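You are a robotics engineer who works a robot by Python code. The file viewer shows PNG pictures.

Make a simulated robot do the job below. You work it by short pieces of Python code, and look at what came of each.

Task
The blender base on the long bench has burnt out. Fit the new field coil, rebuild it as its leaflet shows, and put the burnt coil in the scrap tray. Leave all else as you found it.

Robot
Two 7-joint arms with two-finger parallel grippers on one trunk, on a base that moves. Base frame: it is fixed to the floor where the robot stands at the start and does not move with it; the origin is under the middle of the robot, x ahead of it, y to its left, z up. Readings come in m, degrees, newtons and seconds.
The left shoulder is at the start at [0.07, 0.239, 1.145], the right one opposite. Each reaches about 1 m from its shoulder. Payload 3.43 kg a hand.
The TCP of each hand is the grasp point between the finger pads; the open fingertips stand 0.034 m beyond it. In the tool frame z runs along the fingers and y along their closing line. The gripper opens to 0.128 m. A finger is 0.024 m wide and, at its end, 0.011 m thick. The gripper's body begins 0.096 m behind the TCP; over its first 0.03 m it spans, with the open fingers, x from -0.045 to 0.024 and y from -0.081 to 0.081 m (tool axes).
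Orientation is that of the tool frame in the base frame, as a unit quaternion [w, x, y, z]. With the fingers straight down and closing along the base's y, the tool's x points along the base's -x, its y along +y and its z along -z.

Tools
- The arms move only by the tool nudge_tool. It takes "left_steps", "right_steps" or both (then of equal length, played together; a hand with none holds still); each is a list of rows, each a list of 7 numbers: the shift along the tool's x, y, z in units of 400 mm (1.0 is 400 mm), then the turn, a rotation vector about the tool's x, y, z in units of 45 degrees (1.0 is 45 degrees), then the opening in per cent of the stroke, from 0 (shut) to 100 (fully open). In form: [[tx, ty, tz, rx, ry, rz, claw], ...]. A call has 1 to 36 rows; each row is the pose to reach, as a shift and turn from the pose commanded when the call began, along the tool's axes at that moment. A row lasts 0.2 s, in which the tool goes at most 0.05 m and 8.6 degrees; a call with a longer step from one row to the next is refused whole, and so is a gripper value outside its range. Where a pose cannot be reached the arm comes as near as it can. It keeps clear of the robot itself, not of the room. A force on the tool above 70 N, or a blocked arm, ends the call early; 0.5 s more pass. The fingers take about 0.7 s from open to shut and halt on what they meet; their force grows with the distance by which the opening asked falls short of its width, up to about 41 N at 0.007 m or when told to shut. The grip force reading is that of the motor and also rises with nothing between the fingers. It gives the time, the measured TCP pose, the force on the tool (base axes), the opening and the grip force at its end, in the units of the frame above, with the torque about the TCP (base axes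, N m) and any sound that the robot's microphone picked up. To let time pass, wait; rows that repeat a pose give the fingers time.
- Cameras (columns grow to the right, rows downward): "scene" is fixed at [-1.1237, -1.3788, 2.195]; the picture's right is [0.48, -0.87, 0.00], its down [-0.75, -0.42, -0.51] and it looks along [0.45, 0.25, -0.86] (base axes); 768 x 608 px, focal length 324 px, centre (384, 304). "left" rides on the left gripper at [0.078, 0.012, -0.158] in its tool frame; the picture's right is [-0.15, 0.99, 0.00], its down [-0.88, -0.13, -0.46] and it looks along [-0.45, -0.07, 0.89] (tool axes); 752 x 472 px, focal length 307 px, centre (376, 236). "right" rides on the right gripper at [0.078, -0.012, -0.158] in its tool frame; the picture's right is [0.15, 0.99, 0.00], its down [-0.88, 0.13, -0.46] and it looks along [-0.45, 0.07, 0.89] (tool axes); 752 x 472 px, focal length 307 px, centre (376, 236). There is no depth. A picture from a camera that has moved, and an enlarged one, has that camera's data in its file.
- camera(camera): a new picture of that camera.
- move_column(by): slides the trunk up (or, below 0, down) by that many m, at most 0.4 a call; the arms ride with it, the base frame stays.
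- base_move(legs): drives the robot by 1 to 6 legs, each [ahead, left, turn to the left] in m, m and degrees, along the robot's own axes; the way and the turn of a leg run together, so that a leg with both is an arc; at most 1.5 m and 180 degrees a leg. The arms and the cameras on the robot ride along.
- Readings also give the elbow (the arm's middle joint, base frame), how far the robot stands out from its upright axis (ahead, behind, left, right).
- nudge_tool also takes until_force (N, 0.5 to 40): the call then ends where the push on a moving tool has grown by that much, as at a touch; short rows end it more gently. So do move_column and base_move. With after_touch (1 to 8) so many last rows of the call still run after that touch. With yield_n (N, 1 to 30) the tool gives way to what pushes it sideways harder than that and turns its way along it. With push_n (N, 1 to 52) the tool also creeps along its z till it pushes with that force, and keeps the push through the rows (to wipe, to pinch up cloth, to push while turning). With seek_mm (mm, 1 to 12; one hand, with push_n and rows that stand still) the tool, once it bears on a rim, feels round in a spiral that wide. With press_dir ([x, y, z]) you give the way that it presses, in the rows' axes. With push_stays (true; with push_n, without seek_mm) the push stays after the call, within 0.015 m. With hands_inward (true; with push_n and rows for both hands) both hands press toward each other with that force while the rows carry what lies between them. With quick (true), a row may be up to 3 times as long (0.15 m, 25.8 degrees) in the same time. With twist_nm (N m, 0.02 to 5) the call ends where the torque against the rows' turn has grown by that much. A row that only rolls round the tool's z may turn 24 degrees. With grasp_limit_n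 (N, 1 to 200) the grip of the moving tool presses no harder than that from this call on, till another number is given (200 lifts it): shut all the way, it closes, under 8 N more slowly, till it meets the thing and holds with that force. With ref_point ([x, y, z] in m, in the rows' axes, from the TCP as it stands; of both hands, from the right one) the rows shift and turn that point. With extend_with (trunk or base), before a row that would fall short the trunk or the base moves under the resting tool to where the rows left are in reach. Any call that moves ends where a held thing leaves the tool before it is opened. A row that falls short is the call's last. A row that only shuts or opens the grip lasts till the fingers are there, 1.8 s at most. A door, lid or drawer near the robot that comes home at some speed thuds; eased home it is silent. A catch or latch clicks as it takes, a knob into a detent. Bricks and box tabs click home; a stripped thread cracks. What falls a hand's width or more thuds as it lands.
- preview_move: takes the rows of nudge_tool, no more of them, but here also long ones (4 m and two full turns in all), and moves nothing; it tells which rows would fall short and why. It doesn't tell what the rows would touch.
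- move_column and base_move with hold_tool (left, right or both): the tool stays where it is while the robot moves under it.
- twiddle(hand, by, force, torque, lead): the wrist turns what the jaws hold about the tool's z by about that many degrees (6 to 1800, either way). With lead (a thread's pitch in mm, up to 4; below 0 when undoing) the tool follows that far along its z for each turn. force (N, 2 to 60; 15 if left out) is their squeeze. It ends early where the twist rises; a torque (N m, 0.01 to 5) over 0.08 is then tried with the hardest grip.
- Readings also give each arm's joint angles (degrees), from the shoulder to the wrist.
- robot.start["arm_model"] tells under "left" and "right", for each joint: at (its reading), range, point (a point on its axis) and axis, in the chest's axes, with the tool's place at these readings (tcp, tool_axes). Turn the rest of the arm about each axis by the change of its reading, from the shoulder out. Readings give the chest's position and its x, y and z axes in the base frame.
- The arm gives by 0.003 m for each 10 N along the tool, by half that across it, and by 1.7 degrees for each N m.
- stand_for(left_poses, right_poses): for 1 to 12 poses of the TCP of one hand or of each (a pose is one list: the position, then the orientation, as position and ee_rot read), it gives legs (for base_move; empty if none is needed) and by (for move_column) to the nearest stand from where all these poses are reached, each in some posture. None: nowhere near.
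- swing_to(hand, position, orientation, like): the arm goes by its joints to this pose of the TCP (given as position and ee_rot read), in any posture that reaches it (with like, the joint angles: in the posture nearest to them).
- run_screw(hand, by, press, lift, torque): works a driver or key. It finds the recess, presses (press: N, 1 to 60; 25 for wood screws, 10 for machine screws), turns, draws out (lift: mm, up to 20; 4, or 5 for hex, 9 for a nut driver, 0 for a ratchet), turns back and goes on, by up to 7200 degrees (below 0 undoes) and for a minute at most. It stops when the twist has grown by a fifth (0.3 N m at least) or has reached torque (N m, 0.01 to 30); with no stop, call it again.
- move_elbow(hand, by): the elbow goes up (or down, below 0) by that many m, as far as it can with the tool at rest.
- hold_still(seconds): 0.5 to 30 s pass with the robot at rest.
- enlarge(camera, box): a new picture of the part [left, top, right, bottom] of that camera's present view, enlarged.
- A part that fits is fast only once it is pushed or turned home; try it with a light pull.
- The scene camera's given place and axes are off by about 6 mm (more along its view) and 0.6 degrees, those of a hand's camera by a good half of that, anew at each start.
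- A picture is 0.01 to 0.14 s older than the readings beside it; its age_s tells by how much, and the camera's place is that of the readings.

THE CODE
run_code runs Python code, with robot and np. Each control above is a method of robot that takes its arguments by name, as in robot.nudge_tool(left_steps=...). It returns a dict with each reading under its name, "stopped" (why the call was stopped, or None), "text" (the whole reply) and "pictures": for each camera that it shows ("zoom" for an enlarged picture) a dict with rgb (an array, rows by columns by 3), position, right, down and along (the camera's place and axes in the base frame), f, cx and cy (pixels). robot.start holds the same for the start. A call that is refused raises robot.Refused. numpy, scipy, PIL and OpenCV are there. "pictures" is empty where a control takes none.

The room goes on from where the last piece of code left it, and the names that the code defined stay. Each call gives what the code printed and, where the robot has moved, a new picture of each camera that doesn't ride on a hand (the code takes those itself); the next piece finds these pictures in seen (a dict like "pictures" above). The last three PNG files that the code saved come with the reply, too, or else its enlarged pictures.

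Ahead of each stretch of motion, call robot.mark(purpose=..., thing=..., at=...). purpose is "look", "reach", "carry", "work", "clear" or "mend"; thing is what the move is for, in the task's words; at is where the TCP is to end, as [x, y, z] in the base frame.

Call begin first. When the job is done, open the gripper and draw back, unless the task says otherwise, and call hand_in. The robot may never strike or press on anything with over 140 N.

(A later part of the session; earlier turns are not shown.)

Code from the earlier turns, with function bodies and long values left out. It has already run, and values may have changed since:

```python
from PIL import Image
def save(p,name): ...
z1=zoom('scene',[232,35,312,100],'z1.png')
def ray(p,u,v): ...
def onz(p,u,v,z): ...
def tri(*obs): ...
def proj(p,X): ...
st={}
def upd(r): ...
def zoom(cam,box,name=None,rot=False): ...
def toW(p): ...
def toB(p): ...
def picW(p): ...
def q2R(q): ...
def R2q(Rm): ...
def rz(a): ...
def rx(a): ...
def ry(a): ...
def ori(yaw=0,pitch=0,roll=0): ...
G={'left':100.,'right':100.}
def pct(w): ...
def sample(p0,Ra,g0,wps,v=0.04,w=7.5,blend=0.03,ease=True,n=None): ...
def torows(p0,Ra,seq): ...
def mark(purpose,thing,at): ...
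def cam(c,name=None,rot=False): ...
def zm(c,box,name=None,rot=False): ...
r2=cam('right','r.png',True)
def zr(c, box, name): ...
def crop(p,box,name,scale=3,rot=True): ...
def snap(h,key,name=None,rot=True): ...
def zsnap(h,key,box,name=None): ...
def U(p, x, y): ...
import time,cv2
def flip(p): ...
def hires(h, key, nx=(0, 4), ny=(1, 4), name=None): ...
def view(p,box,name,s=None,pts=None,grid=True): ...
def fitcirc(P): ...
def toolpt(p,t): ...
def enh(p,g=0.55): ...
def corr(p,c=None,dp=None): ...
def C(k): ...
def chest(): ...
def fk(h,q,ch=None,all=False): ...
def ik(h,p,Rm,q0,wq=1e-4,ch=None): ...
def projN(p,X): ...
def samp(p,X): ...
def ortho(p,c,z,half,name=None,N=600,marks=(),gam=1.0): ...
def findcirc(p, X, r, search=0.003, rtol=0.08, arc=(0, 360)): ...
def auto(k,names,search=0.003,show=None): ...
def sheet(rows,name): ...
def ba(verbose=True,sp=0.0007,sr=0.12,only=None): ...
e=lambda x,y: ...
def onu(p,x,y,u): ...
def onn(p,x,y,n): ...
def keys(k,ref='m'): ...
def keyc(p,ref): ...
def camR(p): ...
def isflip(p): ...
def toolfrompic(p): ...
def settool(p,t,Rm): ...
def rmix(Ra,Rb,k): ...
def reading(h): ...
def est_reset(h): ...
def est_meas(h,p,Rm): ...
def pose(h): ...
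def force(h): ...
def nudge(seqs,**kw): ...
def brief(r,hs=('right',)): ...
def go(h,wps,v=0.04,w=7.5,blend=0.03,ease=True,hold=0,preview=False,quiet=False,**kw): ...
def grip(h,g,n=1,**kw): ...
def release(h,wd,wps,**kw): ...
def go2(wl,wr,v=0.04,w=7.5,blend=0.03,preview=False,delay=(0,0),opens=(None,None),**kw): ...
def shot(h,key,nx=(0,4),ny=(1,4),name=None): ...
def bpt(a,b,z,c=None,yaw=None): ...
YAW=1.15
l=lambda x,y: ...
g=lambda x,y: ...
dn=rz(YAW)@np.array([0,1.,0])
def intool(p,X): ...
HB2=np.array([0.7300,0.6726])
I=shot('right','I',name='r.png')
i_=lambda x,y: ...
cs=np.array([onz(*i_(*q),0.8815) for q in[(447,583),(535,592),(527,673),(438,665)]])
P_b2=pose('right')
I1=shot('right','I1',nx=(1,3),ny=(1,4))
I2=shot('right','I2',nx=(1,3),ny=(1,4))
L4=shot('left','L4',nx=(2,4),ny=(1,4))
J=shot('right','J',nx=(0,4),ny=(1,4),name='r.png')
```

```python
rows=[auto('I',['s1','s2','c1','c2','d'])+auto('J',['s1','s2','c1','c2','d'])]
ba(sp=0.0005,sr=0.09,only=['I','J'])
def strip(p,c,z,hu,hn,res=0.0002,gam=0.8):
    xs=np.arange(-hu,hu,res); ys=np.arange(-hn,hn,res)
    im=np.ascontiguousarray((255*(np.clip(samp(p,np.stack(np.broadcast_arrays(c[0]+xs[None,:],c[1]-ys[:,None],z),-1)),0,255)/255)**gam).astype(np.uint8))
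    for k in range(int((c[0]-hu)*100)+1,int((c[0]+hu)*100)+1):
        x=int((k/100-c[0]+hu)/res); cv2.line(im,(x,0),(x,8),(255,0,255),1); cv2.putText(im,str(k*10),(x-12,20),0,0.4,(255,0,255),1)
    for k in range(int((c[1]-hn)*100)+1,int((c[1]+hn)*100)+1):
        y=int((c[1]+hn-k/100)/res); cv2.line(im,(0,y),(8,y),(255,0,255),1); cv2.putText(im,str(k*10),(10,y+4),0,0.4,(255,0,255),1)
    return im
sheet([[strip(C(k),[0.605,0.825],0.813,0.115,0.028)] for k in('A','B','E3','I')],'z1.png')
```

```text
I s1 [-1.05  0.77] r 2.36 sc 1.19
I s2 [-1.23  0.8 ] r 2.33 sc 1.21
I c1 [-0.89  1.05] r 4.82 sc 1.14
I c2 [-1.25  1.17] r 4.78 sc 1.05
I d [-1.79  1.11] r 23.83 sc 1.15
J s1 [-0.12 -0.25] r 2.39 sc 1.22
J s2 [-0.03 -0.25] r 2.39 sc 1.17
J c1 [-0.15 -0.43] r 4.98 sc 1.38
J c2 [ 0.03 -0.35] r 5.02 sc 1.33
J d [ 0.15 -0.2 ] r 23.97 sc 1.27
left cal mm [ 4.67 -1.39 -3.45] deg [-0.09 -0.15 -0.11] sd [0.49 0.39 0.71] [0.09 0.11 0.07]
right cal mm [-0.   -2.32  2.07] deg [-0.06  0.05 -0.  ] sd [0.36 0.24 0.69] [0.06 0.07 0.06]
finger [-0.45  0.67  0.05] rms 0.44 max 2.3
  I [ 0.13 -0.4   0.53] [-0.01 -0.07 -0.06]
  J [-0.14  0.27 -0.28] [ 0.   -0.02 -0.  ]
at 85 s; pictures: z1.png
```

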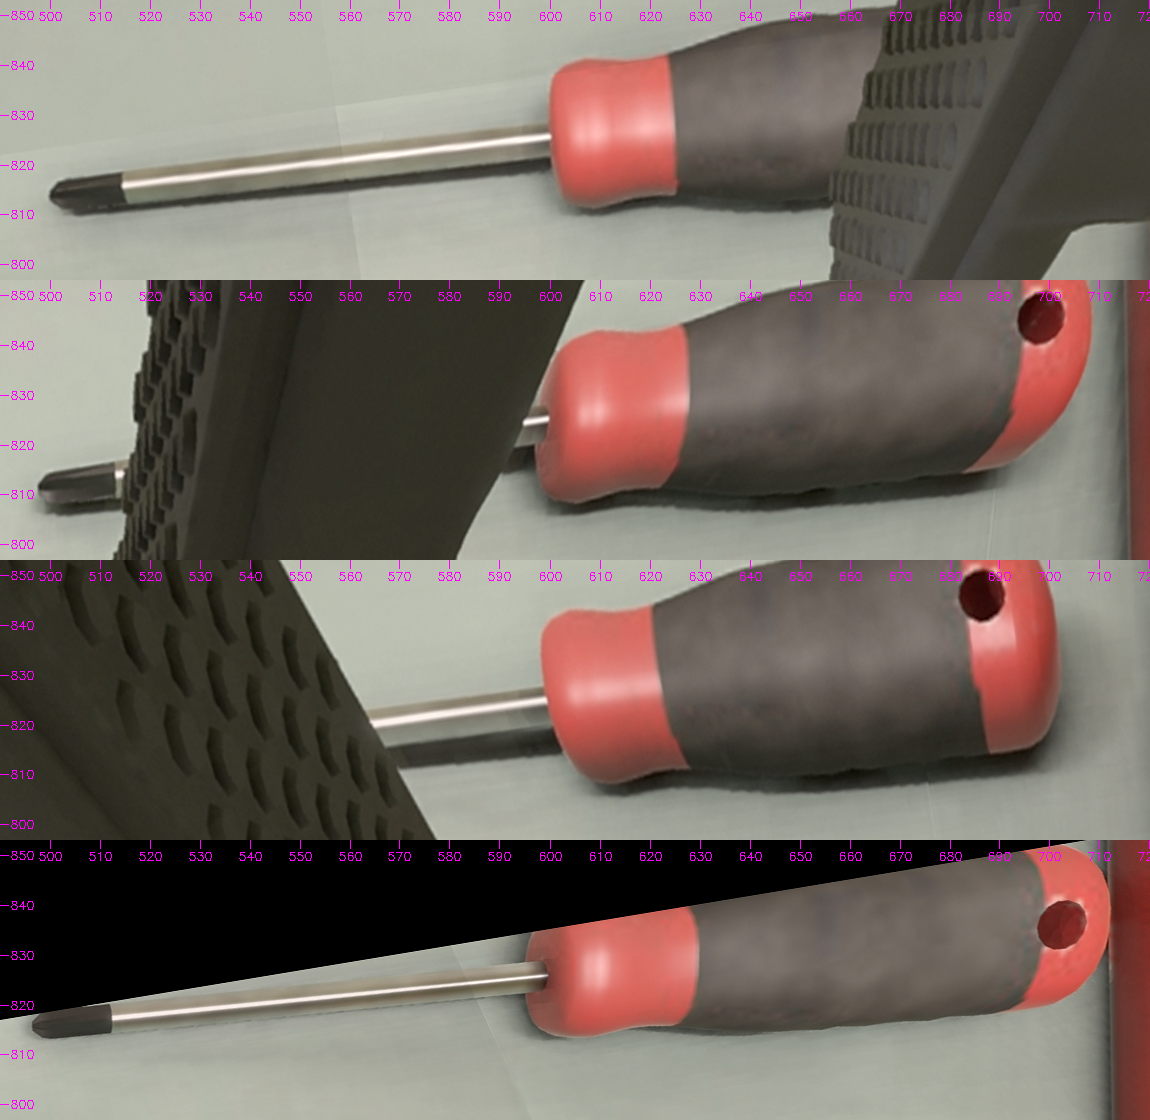

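```python
def onstrip(k,u,n,z=0.813): return (C(k),*proj(C(k),[u,n,z]))
tip,e=tri(onstrip('A',0.4999,0.8136),onstrip('B',0.4977,0.811),onstrip('I',0.4964,0.8158)); print('tip',tip,e)
sh1,e=tri(onstrip('A',0.5147,0.8153),onstrip('B',0.5131,0.8128),onstrip('I',0.5122,0.8172)); print('sh1',sh1,e)
print('hole',tri(onstrip('B',0.6982,0.8453),onstrip('E3',0.6863,0.8462),onstrip('I',0.7024,0.836)))
print('front',tri(onstrip('A',0.5995,0.8253),onstrip('E3',0.5995,0.8245),onstrip('I',0.5995,0.826),onstrip('B',0.5995,0.8243)))
# leaflet lean
f2=flip(r2); bl=onz(C('A'),327*4,197*4,0.80); br=onz(C('A'),592*4,224*4,0.80); print(bl,br)
for nm,(x,y),uu in(('tl',(267,256),bl[0]),('tr',(533,289),br[0])):
    o,d=ray(f2,x,y)
    for t in np.arange(0.3,0.7,0.0005):
        X=o+t*d
        if abs(np.hypot(X[1]-bl[1],X[2]-0.8)-0.297)<0.0003: print(nm,X)
print(tri((f2,267,256),(picW(z1),57,216)))
```

```text
tip [0.498  0.8177 0.804 ] [0.00013306933692104739, 0.00013559483153346963, 0.00011068600566011778]
sh1 [0.5137 0.8186 0.8056] [0.00032205573553760865, 0.0003184292841804968, 0.00020089288517214523]
hole (array([0.6877, 0.8315, 0.8297]), [0.00012118532990220064, 0.00025051000872751883, 0.00015526059944917967])
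front (array([0.5996, 0.8256, 0.8121]), [0.000169432589971751, 0.0005259633340450495, 0.0006744261258899879, 0.0005509844376775567])
[0.4643 0.8994 0.8   ] [0.8916 0.9092 0.8   ]
tl [0.5087 0.9424 1.0941]
tl [0.5085 0.9428 1.094 ]
tl [0.5083 0.9432 1.0938]
tl [0.5081 0.9437 1.0937]
tl [0.5079 0.9441 1.0936]
tl [0.5077 0.9446 1.0934]
tl [0.5075 0.945  1.0933]
tl [0.5073 0.9454 1.0931]
tl [0.4705 1.03   1.0664]
tl [0.4703 1.0304 1.0663]
tl [0.4701 1.0308 1.0661]
tl [0.4699 1.0313 1.066 ]
tl [0.4697 1.0317 1.0659]
tl [0.4695 1.0322 1.0657]
tl [0.4693 1.0326 1.0656]
tl [0.4691 1.033  1.0654]
tl [0.4689 1.0335 1.0653]
(array([0.4751, 1.0288, 1.084 ]), [0.016501367114384862, 0.016501367114384984])
at 85 s; pictures: none, as the robot has not moved
```

```python
def frame(x,z):
    x=np.array(x,float);x/=np.linalg.norm(x); z=np.array(z,float); z-=x*(x@z); z/=np.linalg.norm(z); return np.c_[x,np.cross(z,x),z]
DA=np.array([0.1016,0.0083,0.0075]);DA/=np.linalg.norm(DA)
DF=np.array([0.5996,0.8260,0.8115])
R_pick=frame(DA,[0,0,-1]); P_pick=DF+DA*0.018-R_pick[:,2]*0.0245
print(P_pick,R_pick)
s45=np.sqrt(.5)
R_ho=frame([-s45,0,s45],[-s45,0,-s45]); P_ho=np.array([0.50,0.62,1.12])
RL_ho=np.c_[[0,-1,0],np.cross([s45,0,-s45],[0,-1,0]),[s45,0,-s45]]
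PL_ho=P_ho+R_ho[:,2]*0.0245+R_ho[:,0]*(0.074-0.018)
print(PL_ho)
q=np.array(st['right_joint angles'])
seqR=[(P_pick+[0,0,0.05],R_pick),(P_pick,R_pick),(P_pick+[0,-0.03,0.12],R_pick),(np.array([0.60,0.72,1.04]),ori(-210)),(np.array([0.56,0.66,1.09]),ry(15)@ori(-150)),(P_ho,R_ho)]
for p_,R_ in seqR:
    q,e=ik('right',p_,R_,q); print(q.round(0),round(e,4),fk('right',q,all=True)[2][3].round(2))
q=np.array(st['left_joint angles'])
for p_,R_ in[(PL_ho-RL_ho[:,2]*0.08,RL_ho),(PL_ho,RL_ho),(np.array([0.4957,0.639,1.05]),ori(0))]:
    q,e=ik('left',p_,R_,q); print('L',q.round(0),round(e,4),fk('left',q,all=True)[2][3].round(2))
p,Rm=pose('right')
sq=sample(p,Rm,16,[dict(p=p+[0,0,0.06])]+[dict(p=a,R=b) for a,b in seqR],v=0.06,w=12,blend=0,ease=False); print(len(sq))
print(robot.preview_move(right_steps=torows(p,Rm,sq[:36]))['text'])
go('left',[dict(p=pose('left')[0]+[0,0,0.06]),dict(p=PL_ho-RL_ho[:,2]*0.08,R=RL_ho),dict(p=PL_ho)],preview=True)
```

```text
[0.6157 0.8273 0.8373] [[ 0.994   0.0814  0.0731]
 [ 0.0812 -0.9967  0.006 ]
 [ 0.0734 -0.     -0.9973]]
[0.4431 0.62   1.1423]
[  54.   26.  -54.   67. -130.   94.  115.] 0.0 [0.74 0.52 1.13]
[  52.   24.  -55.   61. -132.   88.  112.] 0.0 [0.73 0.52 1.11]
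[  55.   31.  -52.   81. -126.  103.  121.] 0.0 [0.77 0.51 1.14]
[  58.   40.  -53.  102. -112.  109.   81.] 0.0 [0.83 0.49 1.18]
[ 56.  45. -47. 115. -97. 102.  30.] 0.0 [0.86 0.47 1.19]
[ 40.  46. -30. 120. -85.  84. -34.] 0.0 [0.88 0.41 1.13]
L [ 74.  31. -67. 119.  89. -64.  85.] 0.0 [-0.09  0.56  1.26]
L [ 70.  24. -72. 115.  80. -61.  87.] 0.0 [-0.05  0.57  1.22]
L [ 82.  -4. -89.  87.  82. -91.  90.] 0.0 [0.16 0.61 1.29]
27
every row is in reach
12 every row is in reach
at 85 s; pictures: scene
```

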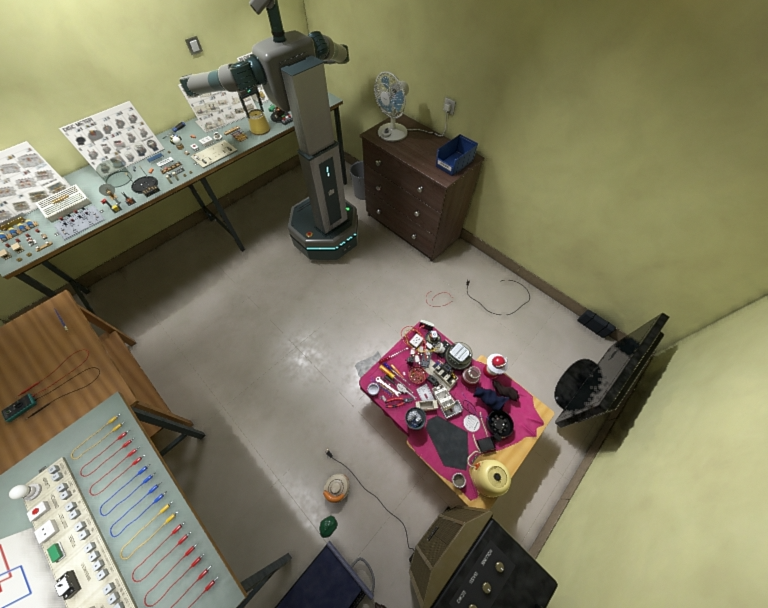

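```python
p,Rm=pose('right')
mark('clear','rear brush',p+[0,0,0.03])
mark('reach','screwdriver',P_pick)
r=release('right',0.020,[dict(p=p+[0,0,0.035],v=0.018,b=0.015),dict(p=[0.68,0.75,0.915],R=ori(-225),b=0.04),dict(p=P_pick-R_pick[:,2]*0.04,R=R_pick,g=pct(0.048))],w=8.2)
K=shot('right','K',name='r.png')
Image.fromarray(strip(corr(K),[0.605,0.825],0.813,0.115,0.028)).save('z1.png')
```

```text
right p [0.613  0.8276 0.8774] rd [0.1 0.1 0.1] z [ 0.0765  0.002  -0.9971] yaw 94.4 F [ 0.6 -0.6  0. ] T [ 0.03 -0.    0.01] w 0.0476 gf 0.1 
   q [54.1, 26.7, -55.6, 67.0, -129.2, 92.8, 115.8] elb [0.74 0.52 1.13]
   t 89.6 {'stopped': None}
at 90 s; pictures: scene, r.png, z1.png
```

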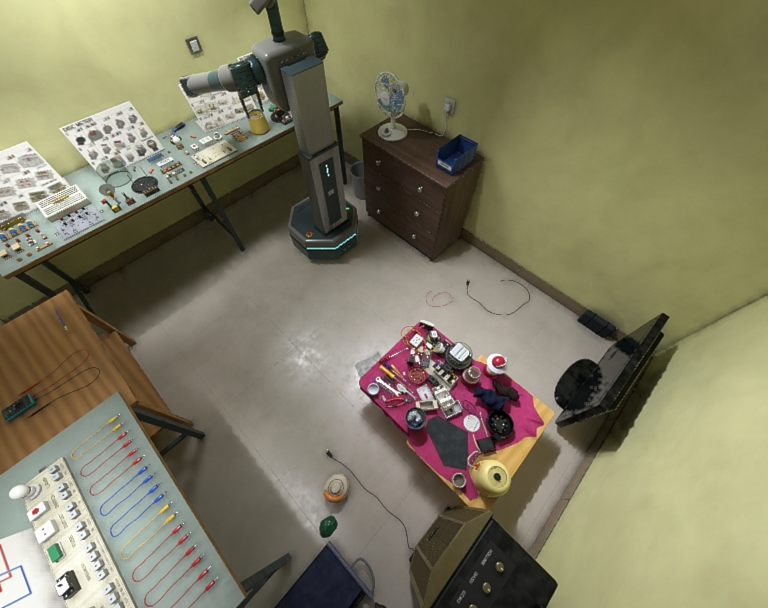

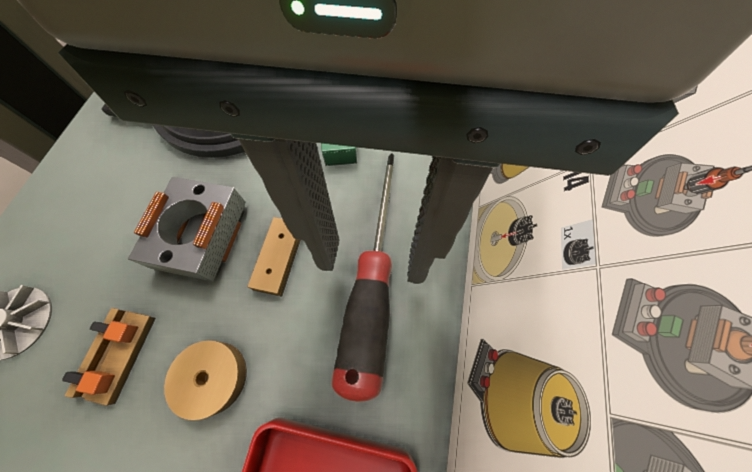

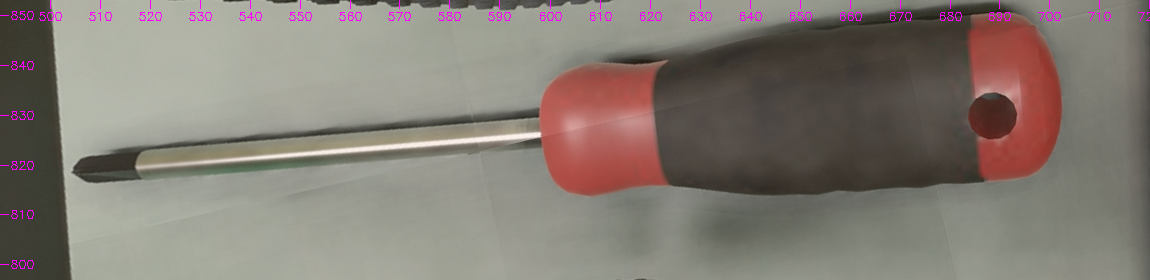

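```python
P_pick=P_pick+[0,0.0004,0]
r=go('right',dict(p=P_pick,R=R_pick,g=pct(0.044)),v=0.018)
r=grip('right',0)
P_drv=pose('right')
K1=shot('right','K1',nx=(1,3),ny=(1,4),name='r.png')
Image.fromarray(strip(corr(K1),[0.605,0.825],0.813,0.115,0.028)).save('z1.png')
```

```text
right p [0.6153 0.8277 0.8373] rd [-0.7  0.   0.1] z [ 0.0713  0.0061 -0.9974] yaw 94.7 F [-0.   0.5 -0.2] T [-0.03 -0.02  0.03] w 0.0449 gf 0.1 
   q [52.2, 25.5, -56.2, 62.3, -130.1, 87.7, 113.6] elb [0.73 0.52 1.12]
   t 90.9 {'stopped': None}
right p [0.6151 0.8277 0.8373] rd [-0.7 -0.1 -0.1] z [ 0.0703  0.0067 -0.9975] yaw 94.7 F [-1.4  0.8  1.2] T [-0.01  0.02 -0.03] w 0.0267 gf 41.5 
   q [52.2, 25.5, -56.2, 62.4, -130.2, 87.7, 113.7] elb [0.73 0.52 1.12]
   t 91.9 {'stopped': None, 'left_mean force': [0.07, -0.13, -0.31], 'right_mean force': [-0.59, 0.3, 0.63]}
at 92 s; pictures: scene, r.png, z1.png
```

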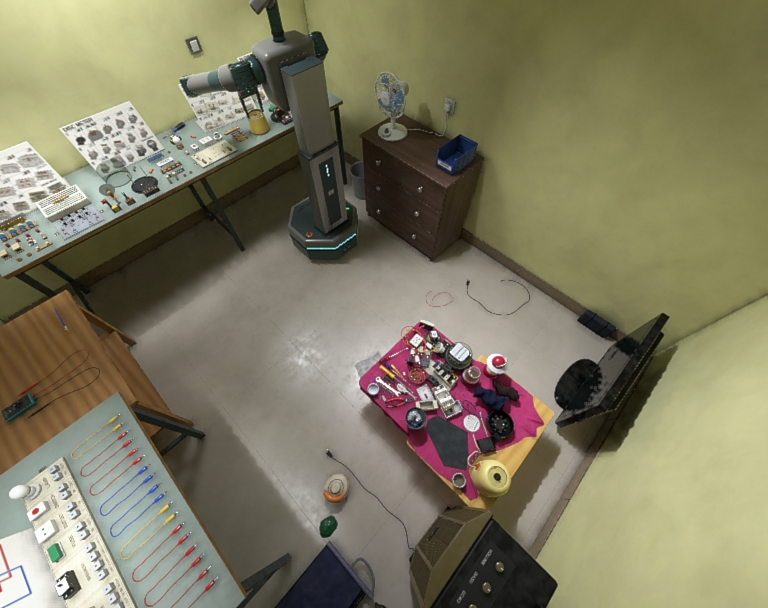

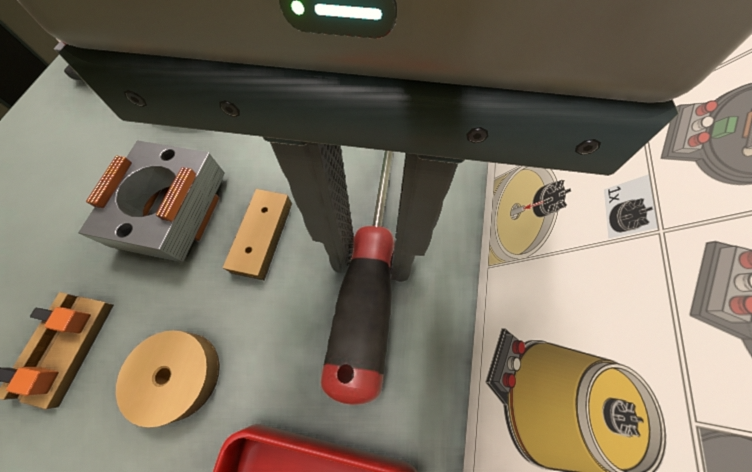

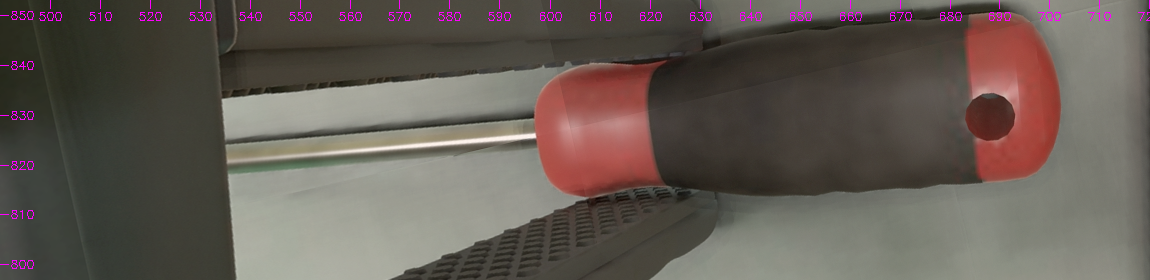

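```python
P_shell_bench=pose('left')
pl,Rl=pose('left'); p,Rm=pose('right')
mark('carry','screwdriver',P_ho)
wr=[dict(p=p+[0,-0.005,0.07],v=0.03,b=0.03),dict(p=[0.60,0.76,1.02],R=ori(-222),b=0.06),dict(p=[0.56,0.66,1.09],R=ry(15)@ori(-150),b=0.05),dict(p=P_ho,R=R_ho)]
wl=[dict(p=pl+[0,0,0.06],v=0.02,b=0.03),dict(p=PL_ho-RL_ho[:,2]*0.085,R=RL_ho,g=pct(0.056),v=0.015)]
go2(wl,wr,w=8.2,delay=(2,0),opens=(0.122,None),preview=True)
r=go2(wl,wr,w=8.2,delay=(2,0),opens=(0.122,None))
M=shot('right','M',name='r.png'); LM=shot('left','LM',name='l.png')
```

```text
27 every row is in reach
left p [0.3817 0.6199 1.202 ] rd [-0.3 -0.  -0.1] z [ 0.7105  0.0008 -0.7037] yaw -0.2 F [-0.   0.1 -0.4] T [-0.02 -0.02 -0.03] w 0.0555 gf 0.0 
   q [74.6, 30.8, -66.4, 120.0, 89.3, -64.7, 85.1] elb [-0.1   0.56  1.26]
right p [0.5015 0.6192 1.1203] rd [ 0.1 -0.   0. ] z [-0.709   0.0027 -0.7052] yaw -90.2 F [-0.7 -0.8 -0.9] T [0.02 0.02 0.  ] w 0.0267 gf 41.4 
   q [48.8, 55.3, -45.5, 121.1, -79.9, 70.8, -35.5] elb [0.91 0.4  1.19]
   t 98.4 {'stopped': None}
at 98 s; pictures: scene, r.png, l.png
```

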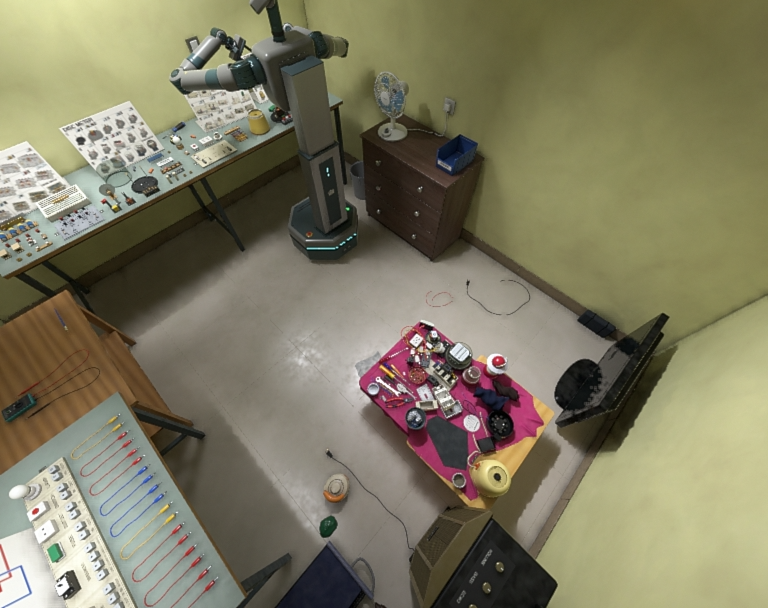

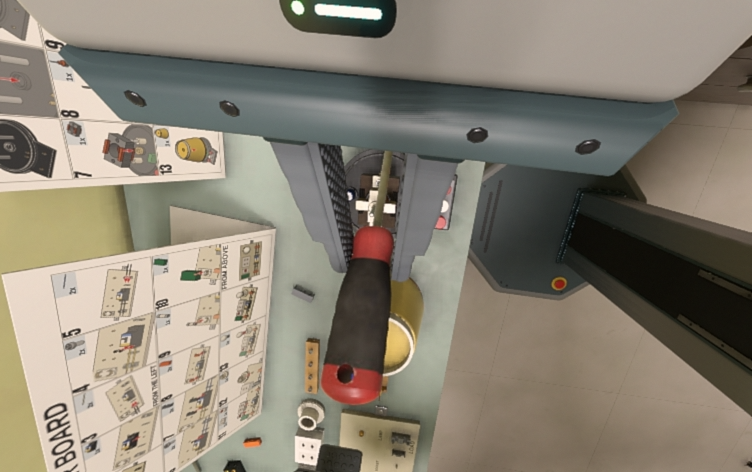

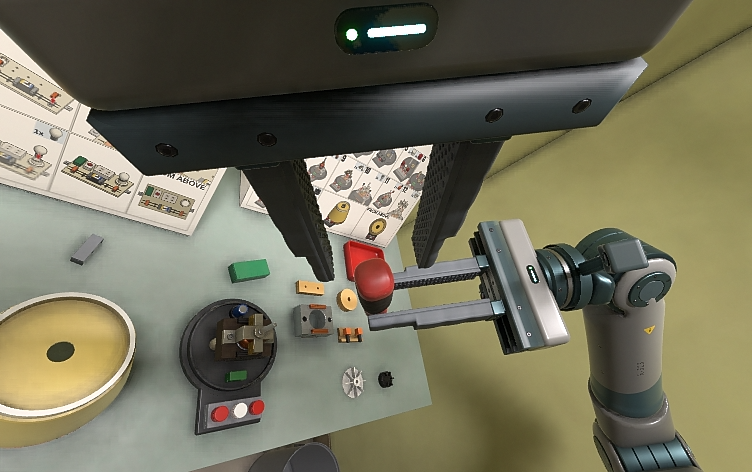

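```python
rows=[auto('LM',['s1','s2','c1','c2','d','m1','m2','m3'],0.005),auto('K',['s1','s2','c1','c2','d'])]
sheet(rows,'z3.png')
ba(sp=0.0005,sr=0.09,only=['LM','K'])
def planeview(p,o,ex,ey,xr,yr,res=0.0002,gam=0.8,lines=True):
    xs=np.arange(*xr,res); ys=np.arange(*yr,res)
    X=np.array(o)+xs[None,:,None]*np.array(ex)+ys[:,None,None]*np.array(ey)
    im=np.ascontiguousarray((255*(np.clip(samp(p,X),0,255)/255)**gam).astype(np.uint8))
    stp=0.01 if res>=0.0001 else 0.005
    for k in range(int(np.ceil(xr[0]/stp)),int(np.floor(xr[1]/stp))+1):
        x=int(round((k*stp-xr[0])/res)); cv2.line(im,(x,0),(x,8),(255,0,255),1); cv2.putText(im,'%.0f'%(k*stp*1000),(x-12,20),0,0.4,(255,0,255),1)
    for k in range(int(np.ceil(yr[0]/stp)),int(np.floor(yr[1]/stp))+1):
        y=int(round((k*stp-yr[0])/res)); cv2.line(im,(0,y),(8,y),(255,0,255),1); cv2.putText(im,'%.0f'%(k*stp*1000),(10,y+4),0,0.4,(255,0,255),1)
    if lines:
        y=int(round(-yr[0]/res)); im[y,::4]=(0,255,0)
    return im
t,Rm=M['tool']; ax0=t+Rm[:,2]*0.0245
a=planeview(corr(M),ax0,Rm[:,0],Rm[:,1],(-0.09,0.10),(-0.025,0.025))
b=planeview(corr(LM),ax0,Rm[:,0],Rm[:,2],(-0.09,0.10),(-0.025,0.025))
sheet([[a],[b]],'z1.png')
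view(enh(LM,0.8),[1250,900,1800,1400],'z2.png',1.6,[proj(corr(LM),ax0+Rm[:,0]*s) for s in(0.082,0.066,0,-0.12)])
```

```text
LM s1 [0.8  0.15] r 2.27 sc 1.28
LM s2 [0.85 0.12] r 2.27 sc 1.23
LM c1 [0.72 0.  ] r 4.73 sc 1.21
LM c2 [0.8 0. ] r 4.75 sc 1.08
LM d [0.95 0.08] r 24.05 sc 1.09
LM m1 [ 0.6  -0.12] r 9.00 sc 0.83
LM m2 [ 0.6  -0.09] r 8.95 sc 1.10
LM m3 [ 0.7  -0.08] r 8.81 sc 0.85
K s1 [-0.23 -0.45] r 2.36 sc 1.17
K s2 [-0.17 -0.48] r 2.33 sc 1.25
K c1 [-0.28 -0.55] r 4.85 sc 1.23
K c2 [-0.23 -0.71] r 4.85 sc 1.14
K d [-0.08 -0.63] r 24.02 sc 1.22
left cal mm [ 4.71 -1.42 -3.61] deg [-0.1  -0.15 -0.12] sd [0.39 0.34 0.58] [0.08 0.08 0.06]
right cal mm [ 0.03 -2.32  1.93] deg [-0.05  0.05 -0.01] sd [0.33 0.22 0.63] [0.05 0.06 0.06]
finger [-0.45  0.68 -0.03] rms 0.42 max 2.4
  K [ 0.05  0.22 -0.21] [0.02 0.02 0.03]
  LM [-0.08  0.06 -0.11] [ 0.    0.03 -0.  ]
z2.png origin (1250, 900) scale 1.6
at 98 s; pictures: z3.png, z1.png, z2.png
```

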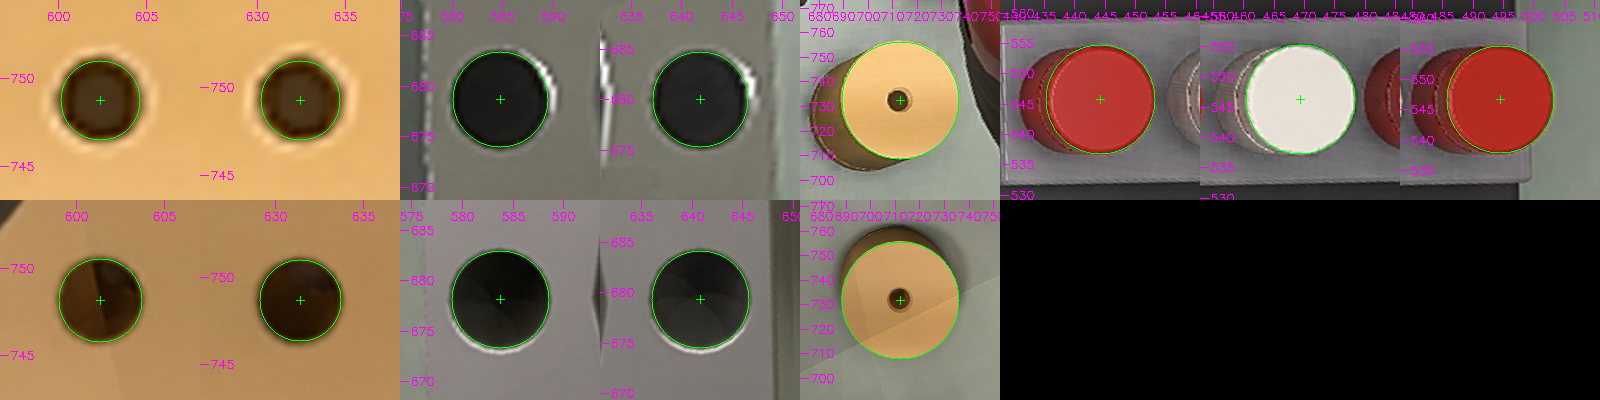

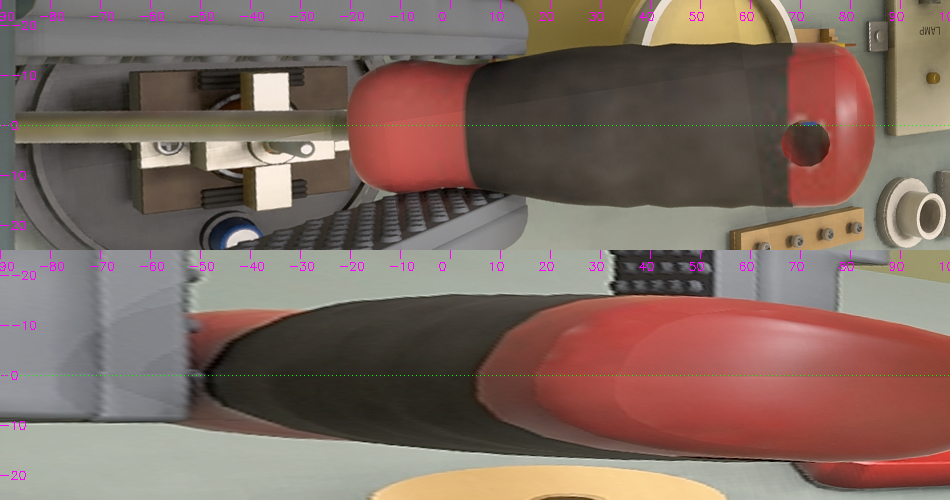

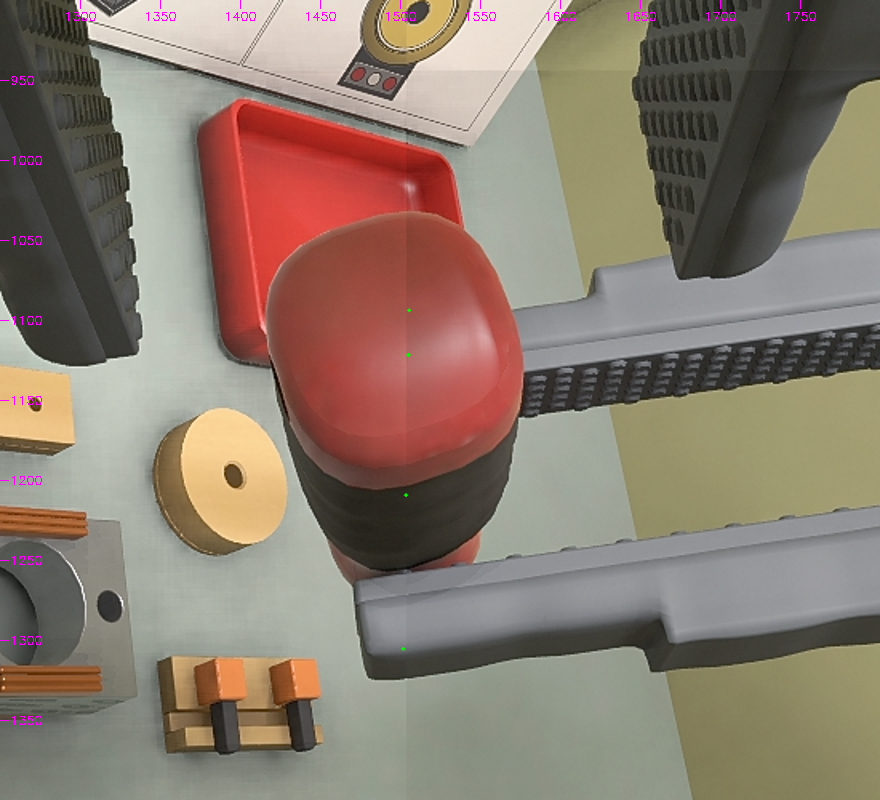

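```python
t,Rm=pose('right')
zl=-(Rm[:,0]-Rm[:,1]*0.004); zl/=np.linalg.norm(zl)
yl=Rm[:,2]*np.cos(np.radians(11.5))-Rm[:,1]*np.sin(np.radians(11.5)); yl-=zl*(yl@zl); yl/=np.linalg.norm(yl)
RLh=np.c_[np.cross(yl,zl),yl,zl]; PLh=t+Rm[:,2]*0.0249+Rm[:,0]*0.056
print(PLh,RLh)
mark('reach','screwdriver',PLh)
r=go('left',[dict(p=PLh-zl*0.055,R=RLh,v=0.02,b=0.01),dict(p=PLh,v=0.018,g=pct(0.048))])
M1=shot('right','M1',nx=(1,3),ny=(1,4),name='r.png')
t,Rm=M1['tool']; ax0=t+Rm[:,2]*0.0245
a=planeview(corr(M1),ax0-Rm[:,2]*0.0235,Rm[:,0],Rm[:,1],(-0.02,0.11),(-0.04,0.04),gam=0.7)
sheet([[a]],'z1.png'); print('left TCP in right frame',Rm.T@(pose('left')[0]-t),Rm.T@pose('left')[1][:,2])
```

```text
[0.4445 0.6194 1.1414] [[ 0.1408 -0.6947  0.7054]
 [-0.9805 -0.1965  0.0022]
 [ 0.1371 -0.6919 -0.7088]]
left p [0.4446 0.6195 1.1419] rd [0.2 0.1 0.6] z [ 0.7037  0.0013 -0.7105] yaw 15.9 F [ 0.2 -0.2  0.4] T [-0.01  0.01  0.01] w 0.0479 gf 0.0 
   q [71.0, 23.2, -72.2, 116.0, 79.4, -61.7, 99.5] elb [-0.05  0.57  1.22]
   t 100.3 {'stopped': None}
left TCP in right frame [0.0562 0.0002 0.0243] [-1.      0.003   0.0023]
at 100 s; pictures: scene, r.png, z1.png
```

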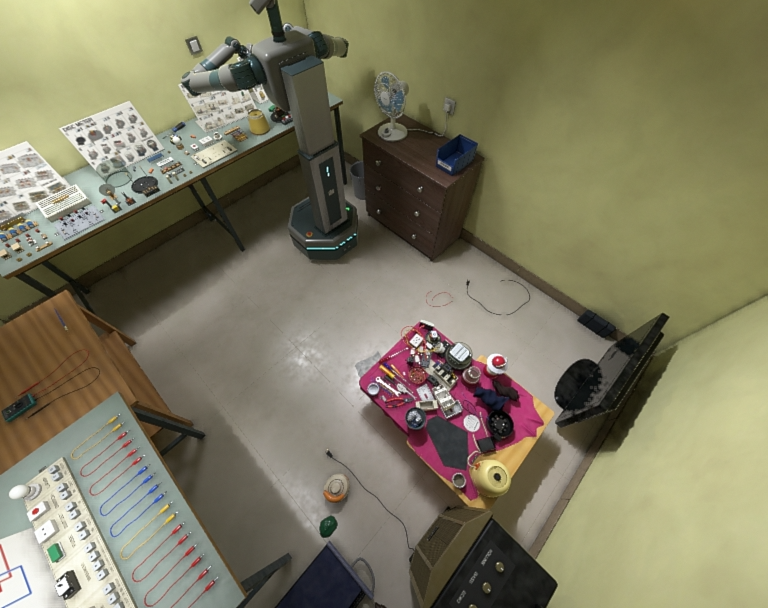

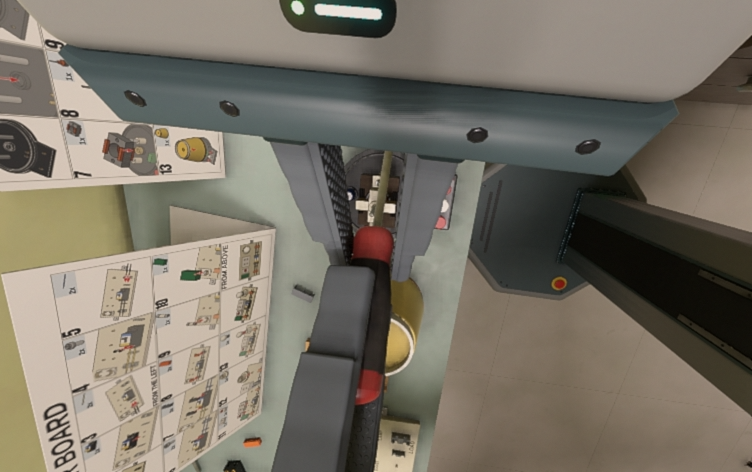

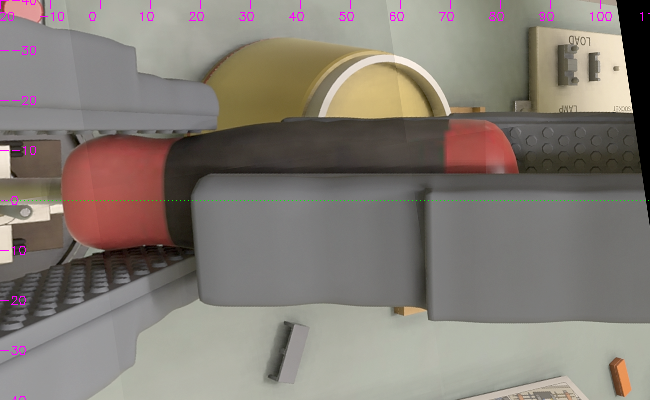

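```python
r=grip('left',0); brief(r,('right',))
HO=dict(l=pose('left'),r=pose('right'))
M2=shot('right','M2',nx=(1,3),ny=(1,4))
t,Rm=pose('right')
mark('clear','screwdriver',t-Rm[:,2]*0.05)
r=release('right',0.05,dict(p=t-Rm[:,2]*0.045+Rm[:,0]*-0.01,v=0.02))
M3=shot('right','M3',nx=(1,3),ny=(1,4),name='r.png'); LM3=shot('left','LM3',nx=(1,3),ny=(1,4),name='l.png')
t,Rm=LM3['tool']; 
a=planeview(corr(LM3),t,Rm[:,2],Rm[:,1],(-0.04,0.19),(-0.022,0.022))
b=planeview(corr(M3),t,Rm[:,2],Rm[:,0],(-0.04,0.19),(-0.022,0.022))
sheet([[a],[b]],'z1.png')
```

```text
left p [0.4448 0.6192 1.1418] rd [ 0.3 -0.5 -0.2] z [ 0.7029  0.0017 -0.7113] yaw 15.9 F [-3.1 -1.3 -1.4] T [-0.07  0.07 -0.05] w 0.0288 gf 40.8 
   q [70.9, 23.2, -72.2, 116.1, 79.2, -61.7, 99.6] elb [-0.05  0.57  1.22]
   t 101.2 {'stopped': None, 'left_mean force': [-1.03, -0.05, -0.11], 'right_mean force': [1.24, -0.07, 0.1]}
right p [0.5016 0.6191 1.1195] rd [0.4 0.1 0.9] z [-0.7086  0.0035 -0.7056] yaw -90.2 F [ 1.6  0.6 -1.2] T [ 0.09 -0.03  0.01] w 0.0267 gf 40.5 
   q [48.8, 55.3, -45.5, 121.2, -80.0, 70.8, -35.4] elb [0.91 0.4  1.19]
   t 101.2 {'stopped': None, 'left_mean force': [-1.03, -0.05, -0.11], 'right_mean force': [1.24, -0.07, 0.1]}
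right p [0.5404 0.619  1.1439] rd [-0.7 -0.2  0.4] z [-0.7082  0.0043 -0.706 ] yaw -90.2 F [-0.3  0.5 -0.3] T [ 0.01 -0.02  0.02] w 0.0498 gf 0.0 
   q [49.4, 59.5, -42.5, 119.8, -74.1, 73.0, -39.3] elb [0.93 0.38 1.21]
   t 103.1 {'stopped': None}
at 103 s; pictures: scene, r.png, l.png, z1.png
```

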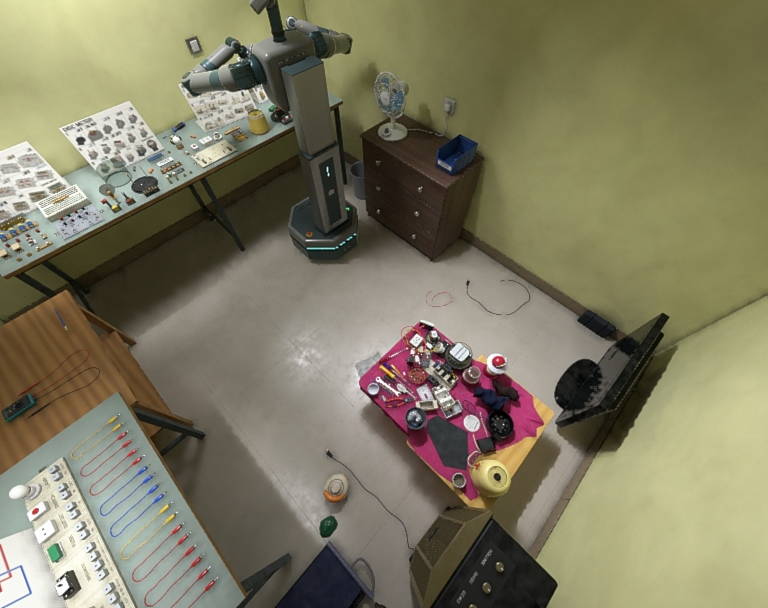

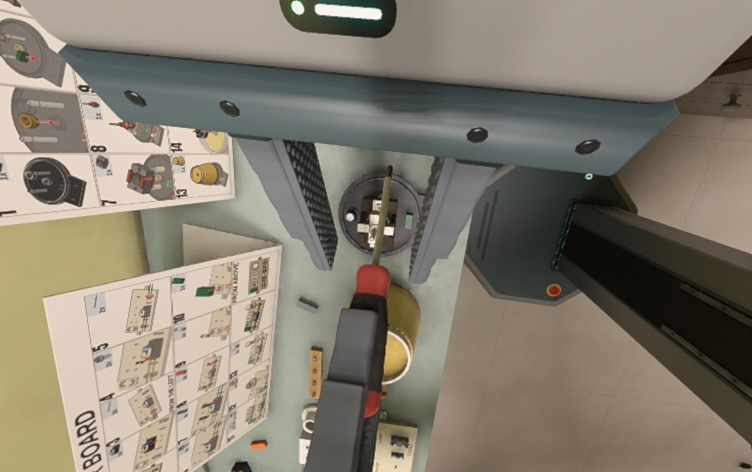

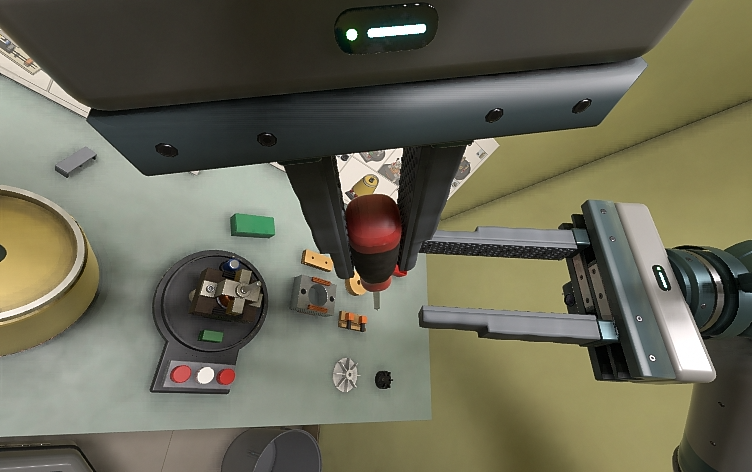

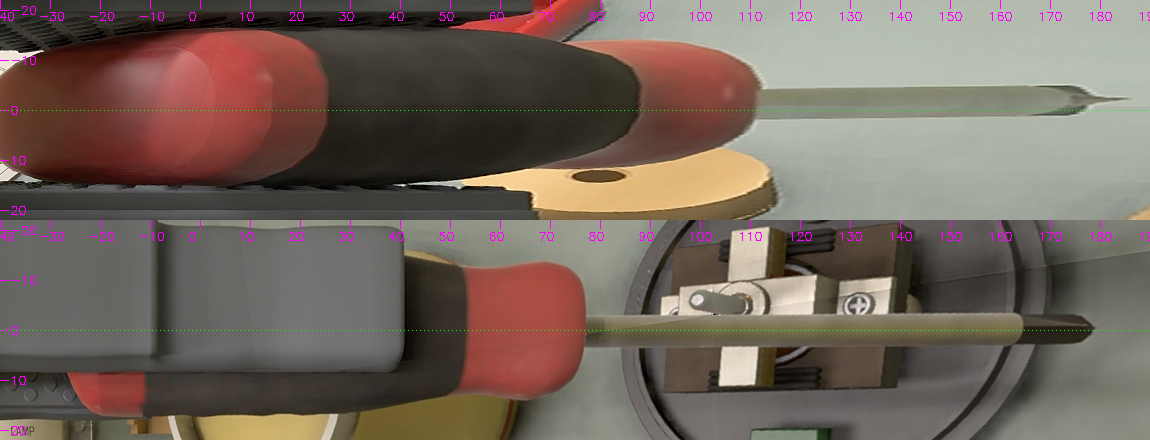

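```python
TIP=np.array([0.0003,-0.002,0.1775])
def reg(k,names=('s1','s2','c1','c2','d','m1','m2','m3'),search=0.003):
    import io,contextlib
    with contextlib.redirect_stdout(io.StringIO()): return auto(k,list(names),search)
ims=[reg('LM3',('s1','s2','c1','c2','m1','m2','m3')),reg('L2',('s1','s2','c2','d','m1','m2','m3'))]
ba(sp=0.0005,sr=0.09,only=['LM3','L2'])
wl_=np.array([0.4386,0.6379]);wr_=np.array([0.4954,0.6391])
rows=[[ortho(C(k),wl_,0.868,0.008,N=250,marks=[wl_],gam=0.8) for k in('L2','LM','LM3','M3')],[ortho(C(k),wr_,0.868,0.008,N=250,marks=[wr_],gam=0.8) for k in('E3','F','H','M3')]]
sheet(rows,'z1.png')
```

```text
left cal mm [ 4.83 -1.48 -3.74] deg [-0.12 -0.18 -0.12] sd [0.35 0.31 0.52] [0.07 0.07 0.06]
right cal mm [ 0.08 -2.32  1.77] deg [-0.05  0.04 -0.01] sd [0.32 0.22 0.59] [0.05 0.06 0.05]
finger [-0.45  0.7  -0.12] rms 0.42 max 2.4
  L2 [-0.03  0.16  0.02] [ 0.02 -0.02  0.01]
  LM3 [-0.26  0.24 -0.02] [0.02 0.04 0.01]
at 103 s; pictures: z1.png
```

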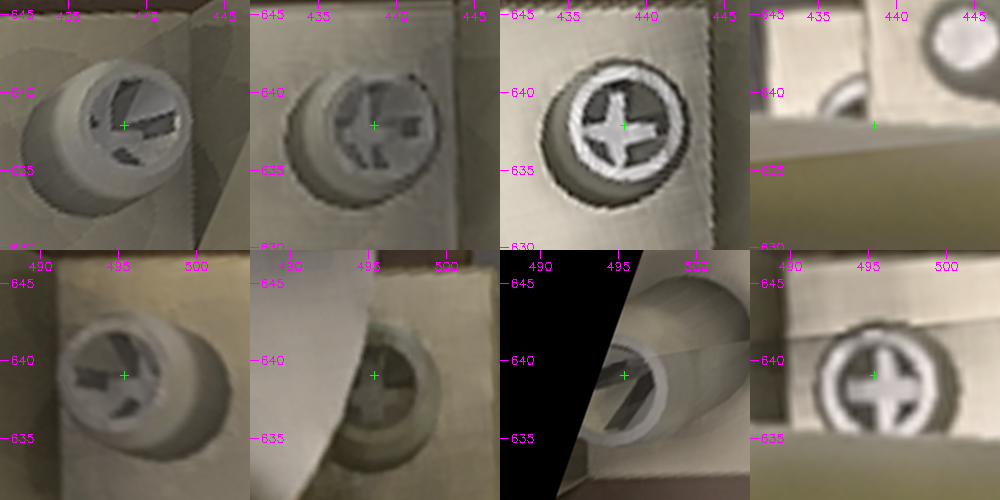

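```python
a55=np.radians(55)
R_hold=rz(YAW)@frame([-np.cos(a55),0,np.sin(a55)],[-np.sin(a55),0,-np.cos(a55)])
P_hold=bpt(0.022,0,0.8435)-R_hold[:,2]*0.034
RLs=ori(5)
def tcp_for_tip(tip,Rm): return np.array(tip)-Rm@TIP
print(P_hold)
wl=[dict(p=tcp_for_tip([0.455,0.635,0.96],ry(-8)@RLs),R=ry(-8)@RLs,b=0.03),dict(p=tcp_for_tip([*wl_,0.884],RLs),R=RLs,v=0.02)]
wr=[dict(p=[0.63,0.63,1.07],b=0.06),dict(p=P_hold-R_hold[:,2]*0.07+[0,0,0.015],R=R_hold,g=pct(0.070),b=0.04),dict(p=P_hold-R_hold[:,2]*0.035,v=0.025)]
go2(wl,wr,preview=True,delay=(0,1))
q,e=ik('right',P_hold,R_hold,st['right_joint angles']); print(q.round(0),e,[x.round(2) for x in fk('right',q,all=True)[2]])
# clearance between driver axis and right fingertips along the way
sl=sample(*pose('left'),0,wl); sr=[(*pose('right'),0)]+sample(*pose('right'),G['right'],wr)
for i in range(max(len(sl),len(sr))):
    a=sl[min(i,len(sl)-1)];b=sr[min(i,len(sr)-1)]
    A_=np.array([a[0]+a[1]@(TIP*s) for s in np.linspace(0,1,20)]); B_=np.array([b[0]+b[1][:,2]*s for s in np.linspace(-0.15,0.034,20)])
    print(i,(a[0]+a[1]@TIP).round(3),round(np.min(np.linalg.norm(A_[:,None]-B_[None],axis=-1)),3),end=' | ')
```

```text
[0.5168 0.6395 0.863 ]
12 every row is in reach
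[ 26.  45. -46.  91. -76.  60. -79.] 2.0490247898826594e-05 [array([0.5 , 0.19, 1.35]), array([0.58, 0.19, 1.35]), array([0.67, 0.23, 1.26]), array([0.86, 0.35, 1.07]), array([0.83, 0.45, 1.03]), array([0.71, 0.64, 1.  ]), array([0.67, 0.64, 0.97])]
0 [0.565 0.62  1.011] 0.039 | 1 [0.547 0.622 0.998] 0.051 | 2 [0.527 0.625 0.985] 0.074 | 3 [0.505 0.627 0.975] 0.102 | 4 [0.483 0.63  0.965] 0.123 | 5 [0.462 0.633 0.955] 0.135 | 6 [0.452 0.635 0.943] 0.128 | 7 [0.448 0.636 0.926] 0.117 | 8 [0.444 0.637 0.907] 0.107 | 9 [0.44  0.638 0.89 ] 0.096 | 10 [0.439 0.638 0.884] 0.085 | 11 [0.439 0.638 0.884] 0.082 |
at 103 s; pictures: scene
```

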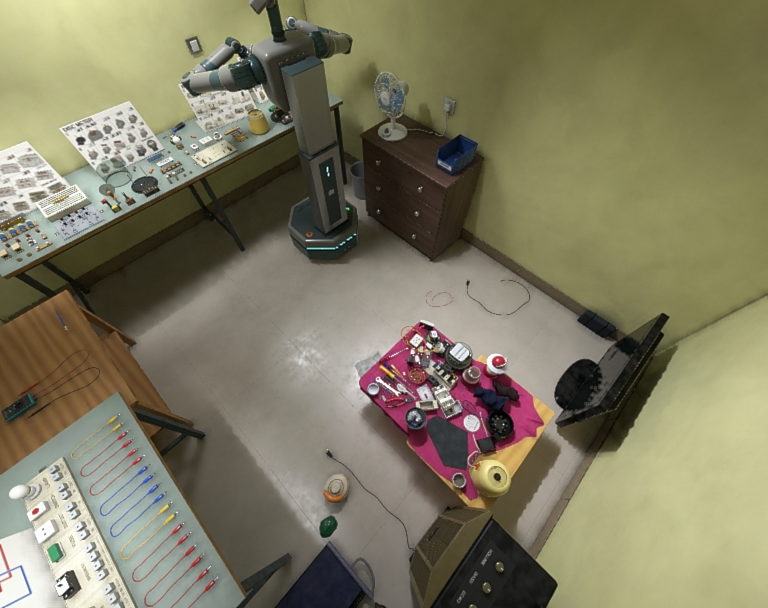

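```python
wl=[dict(p=tcp_for_tip([0.4386,0.6379,0.965],RLs),R=RLs,b=0.02),dict(p=tcp_for_tip([*wl_,0.895],RLs),v=0.02)]
mark('reach','bracket screw',tcp_for_tip([*wl_,0.874],RLs))
r=go2(wl,wr,delay=(0,1))
N_=shot('right','N',name='r.png'); LN=shot('left','LN',name='l.png')
view(enh(N_,0.8),[1150,800,1850,1400],'z1.png',1.4)
```

```text
left p [0.4362 0.6377 1.0723] rd [-0.3 -0.3 -0.1] z [ 0.  0. -1.] yaw 5.1 F [ 0.6 -0.2  0.6] T [ 0.03 -0.03  0.03] w 0.0288 gf 41.4 
   q [85.7, 4.0, -90.4, 96.3, 85.5, -89.7, 97.2] elb [0.1  0.61 1.32]
right p [0.5458 0.639  0.8834] rd [ 0.1 -0.5  0.2] z [-0.8178 -0.0173 -0.5753] yaw -88.8 F [ 0.1 -0.4  0.4] T [0.01 0.01 0.01] w 0.07 gf 0.1 
   q [27.1, 49.2, -46.3, 92.4, -72.3, 61.0, -79.8] elb [0.88 0.34 1.09]
   t 106.2 {'stopped': None}
z1.png origin (1150, 800) scale 1.4
at 106 s; pictures: scene, r.png, l.png, z1.png
```

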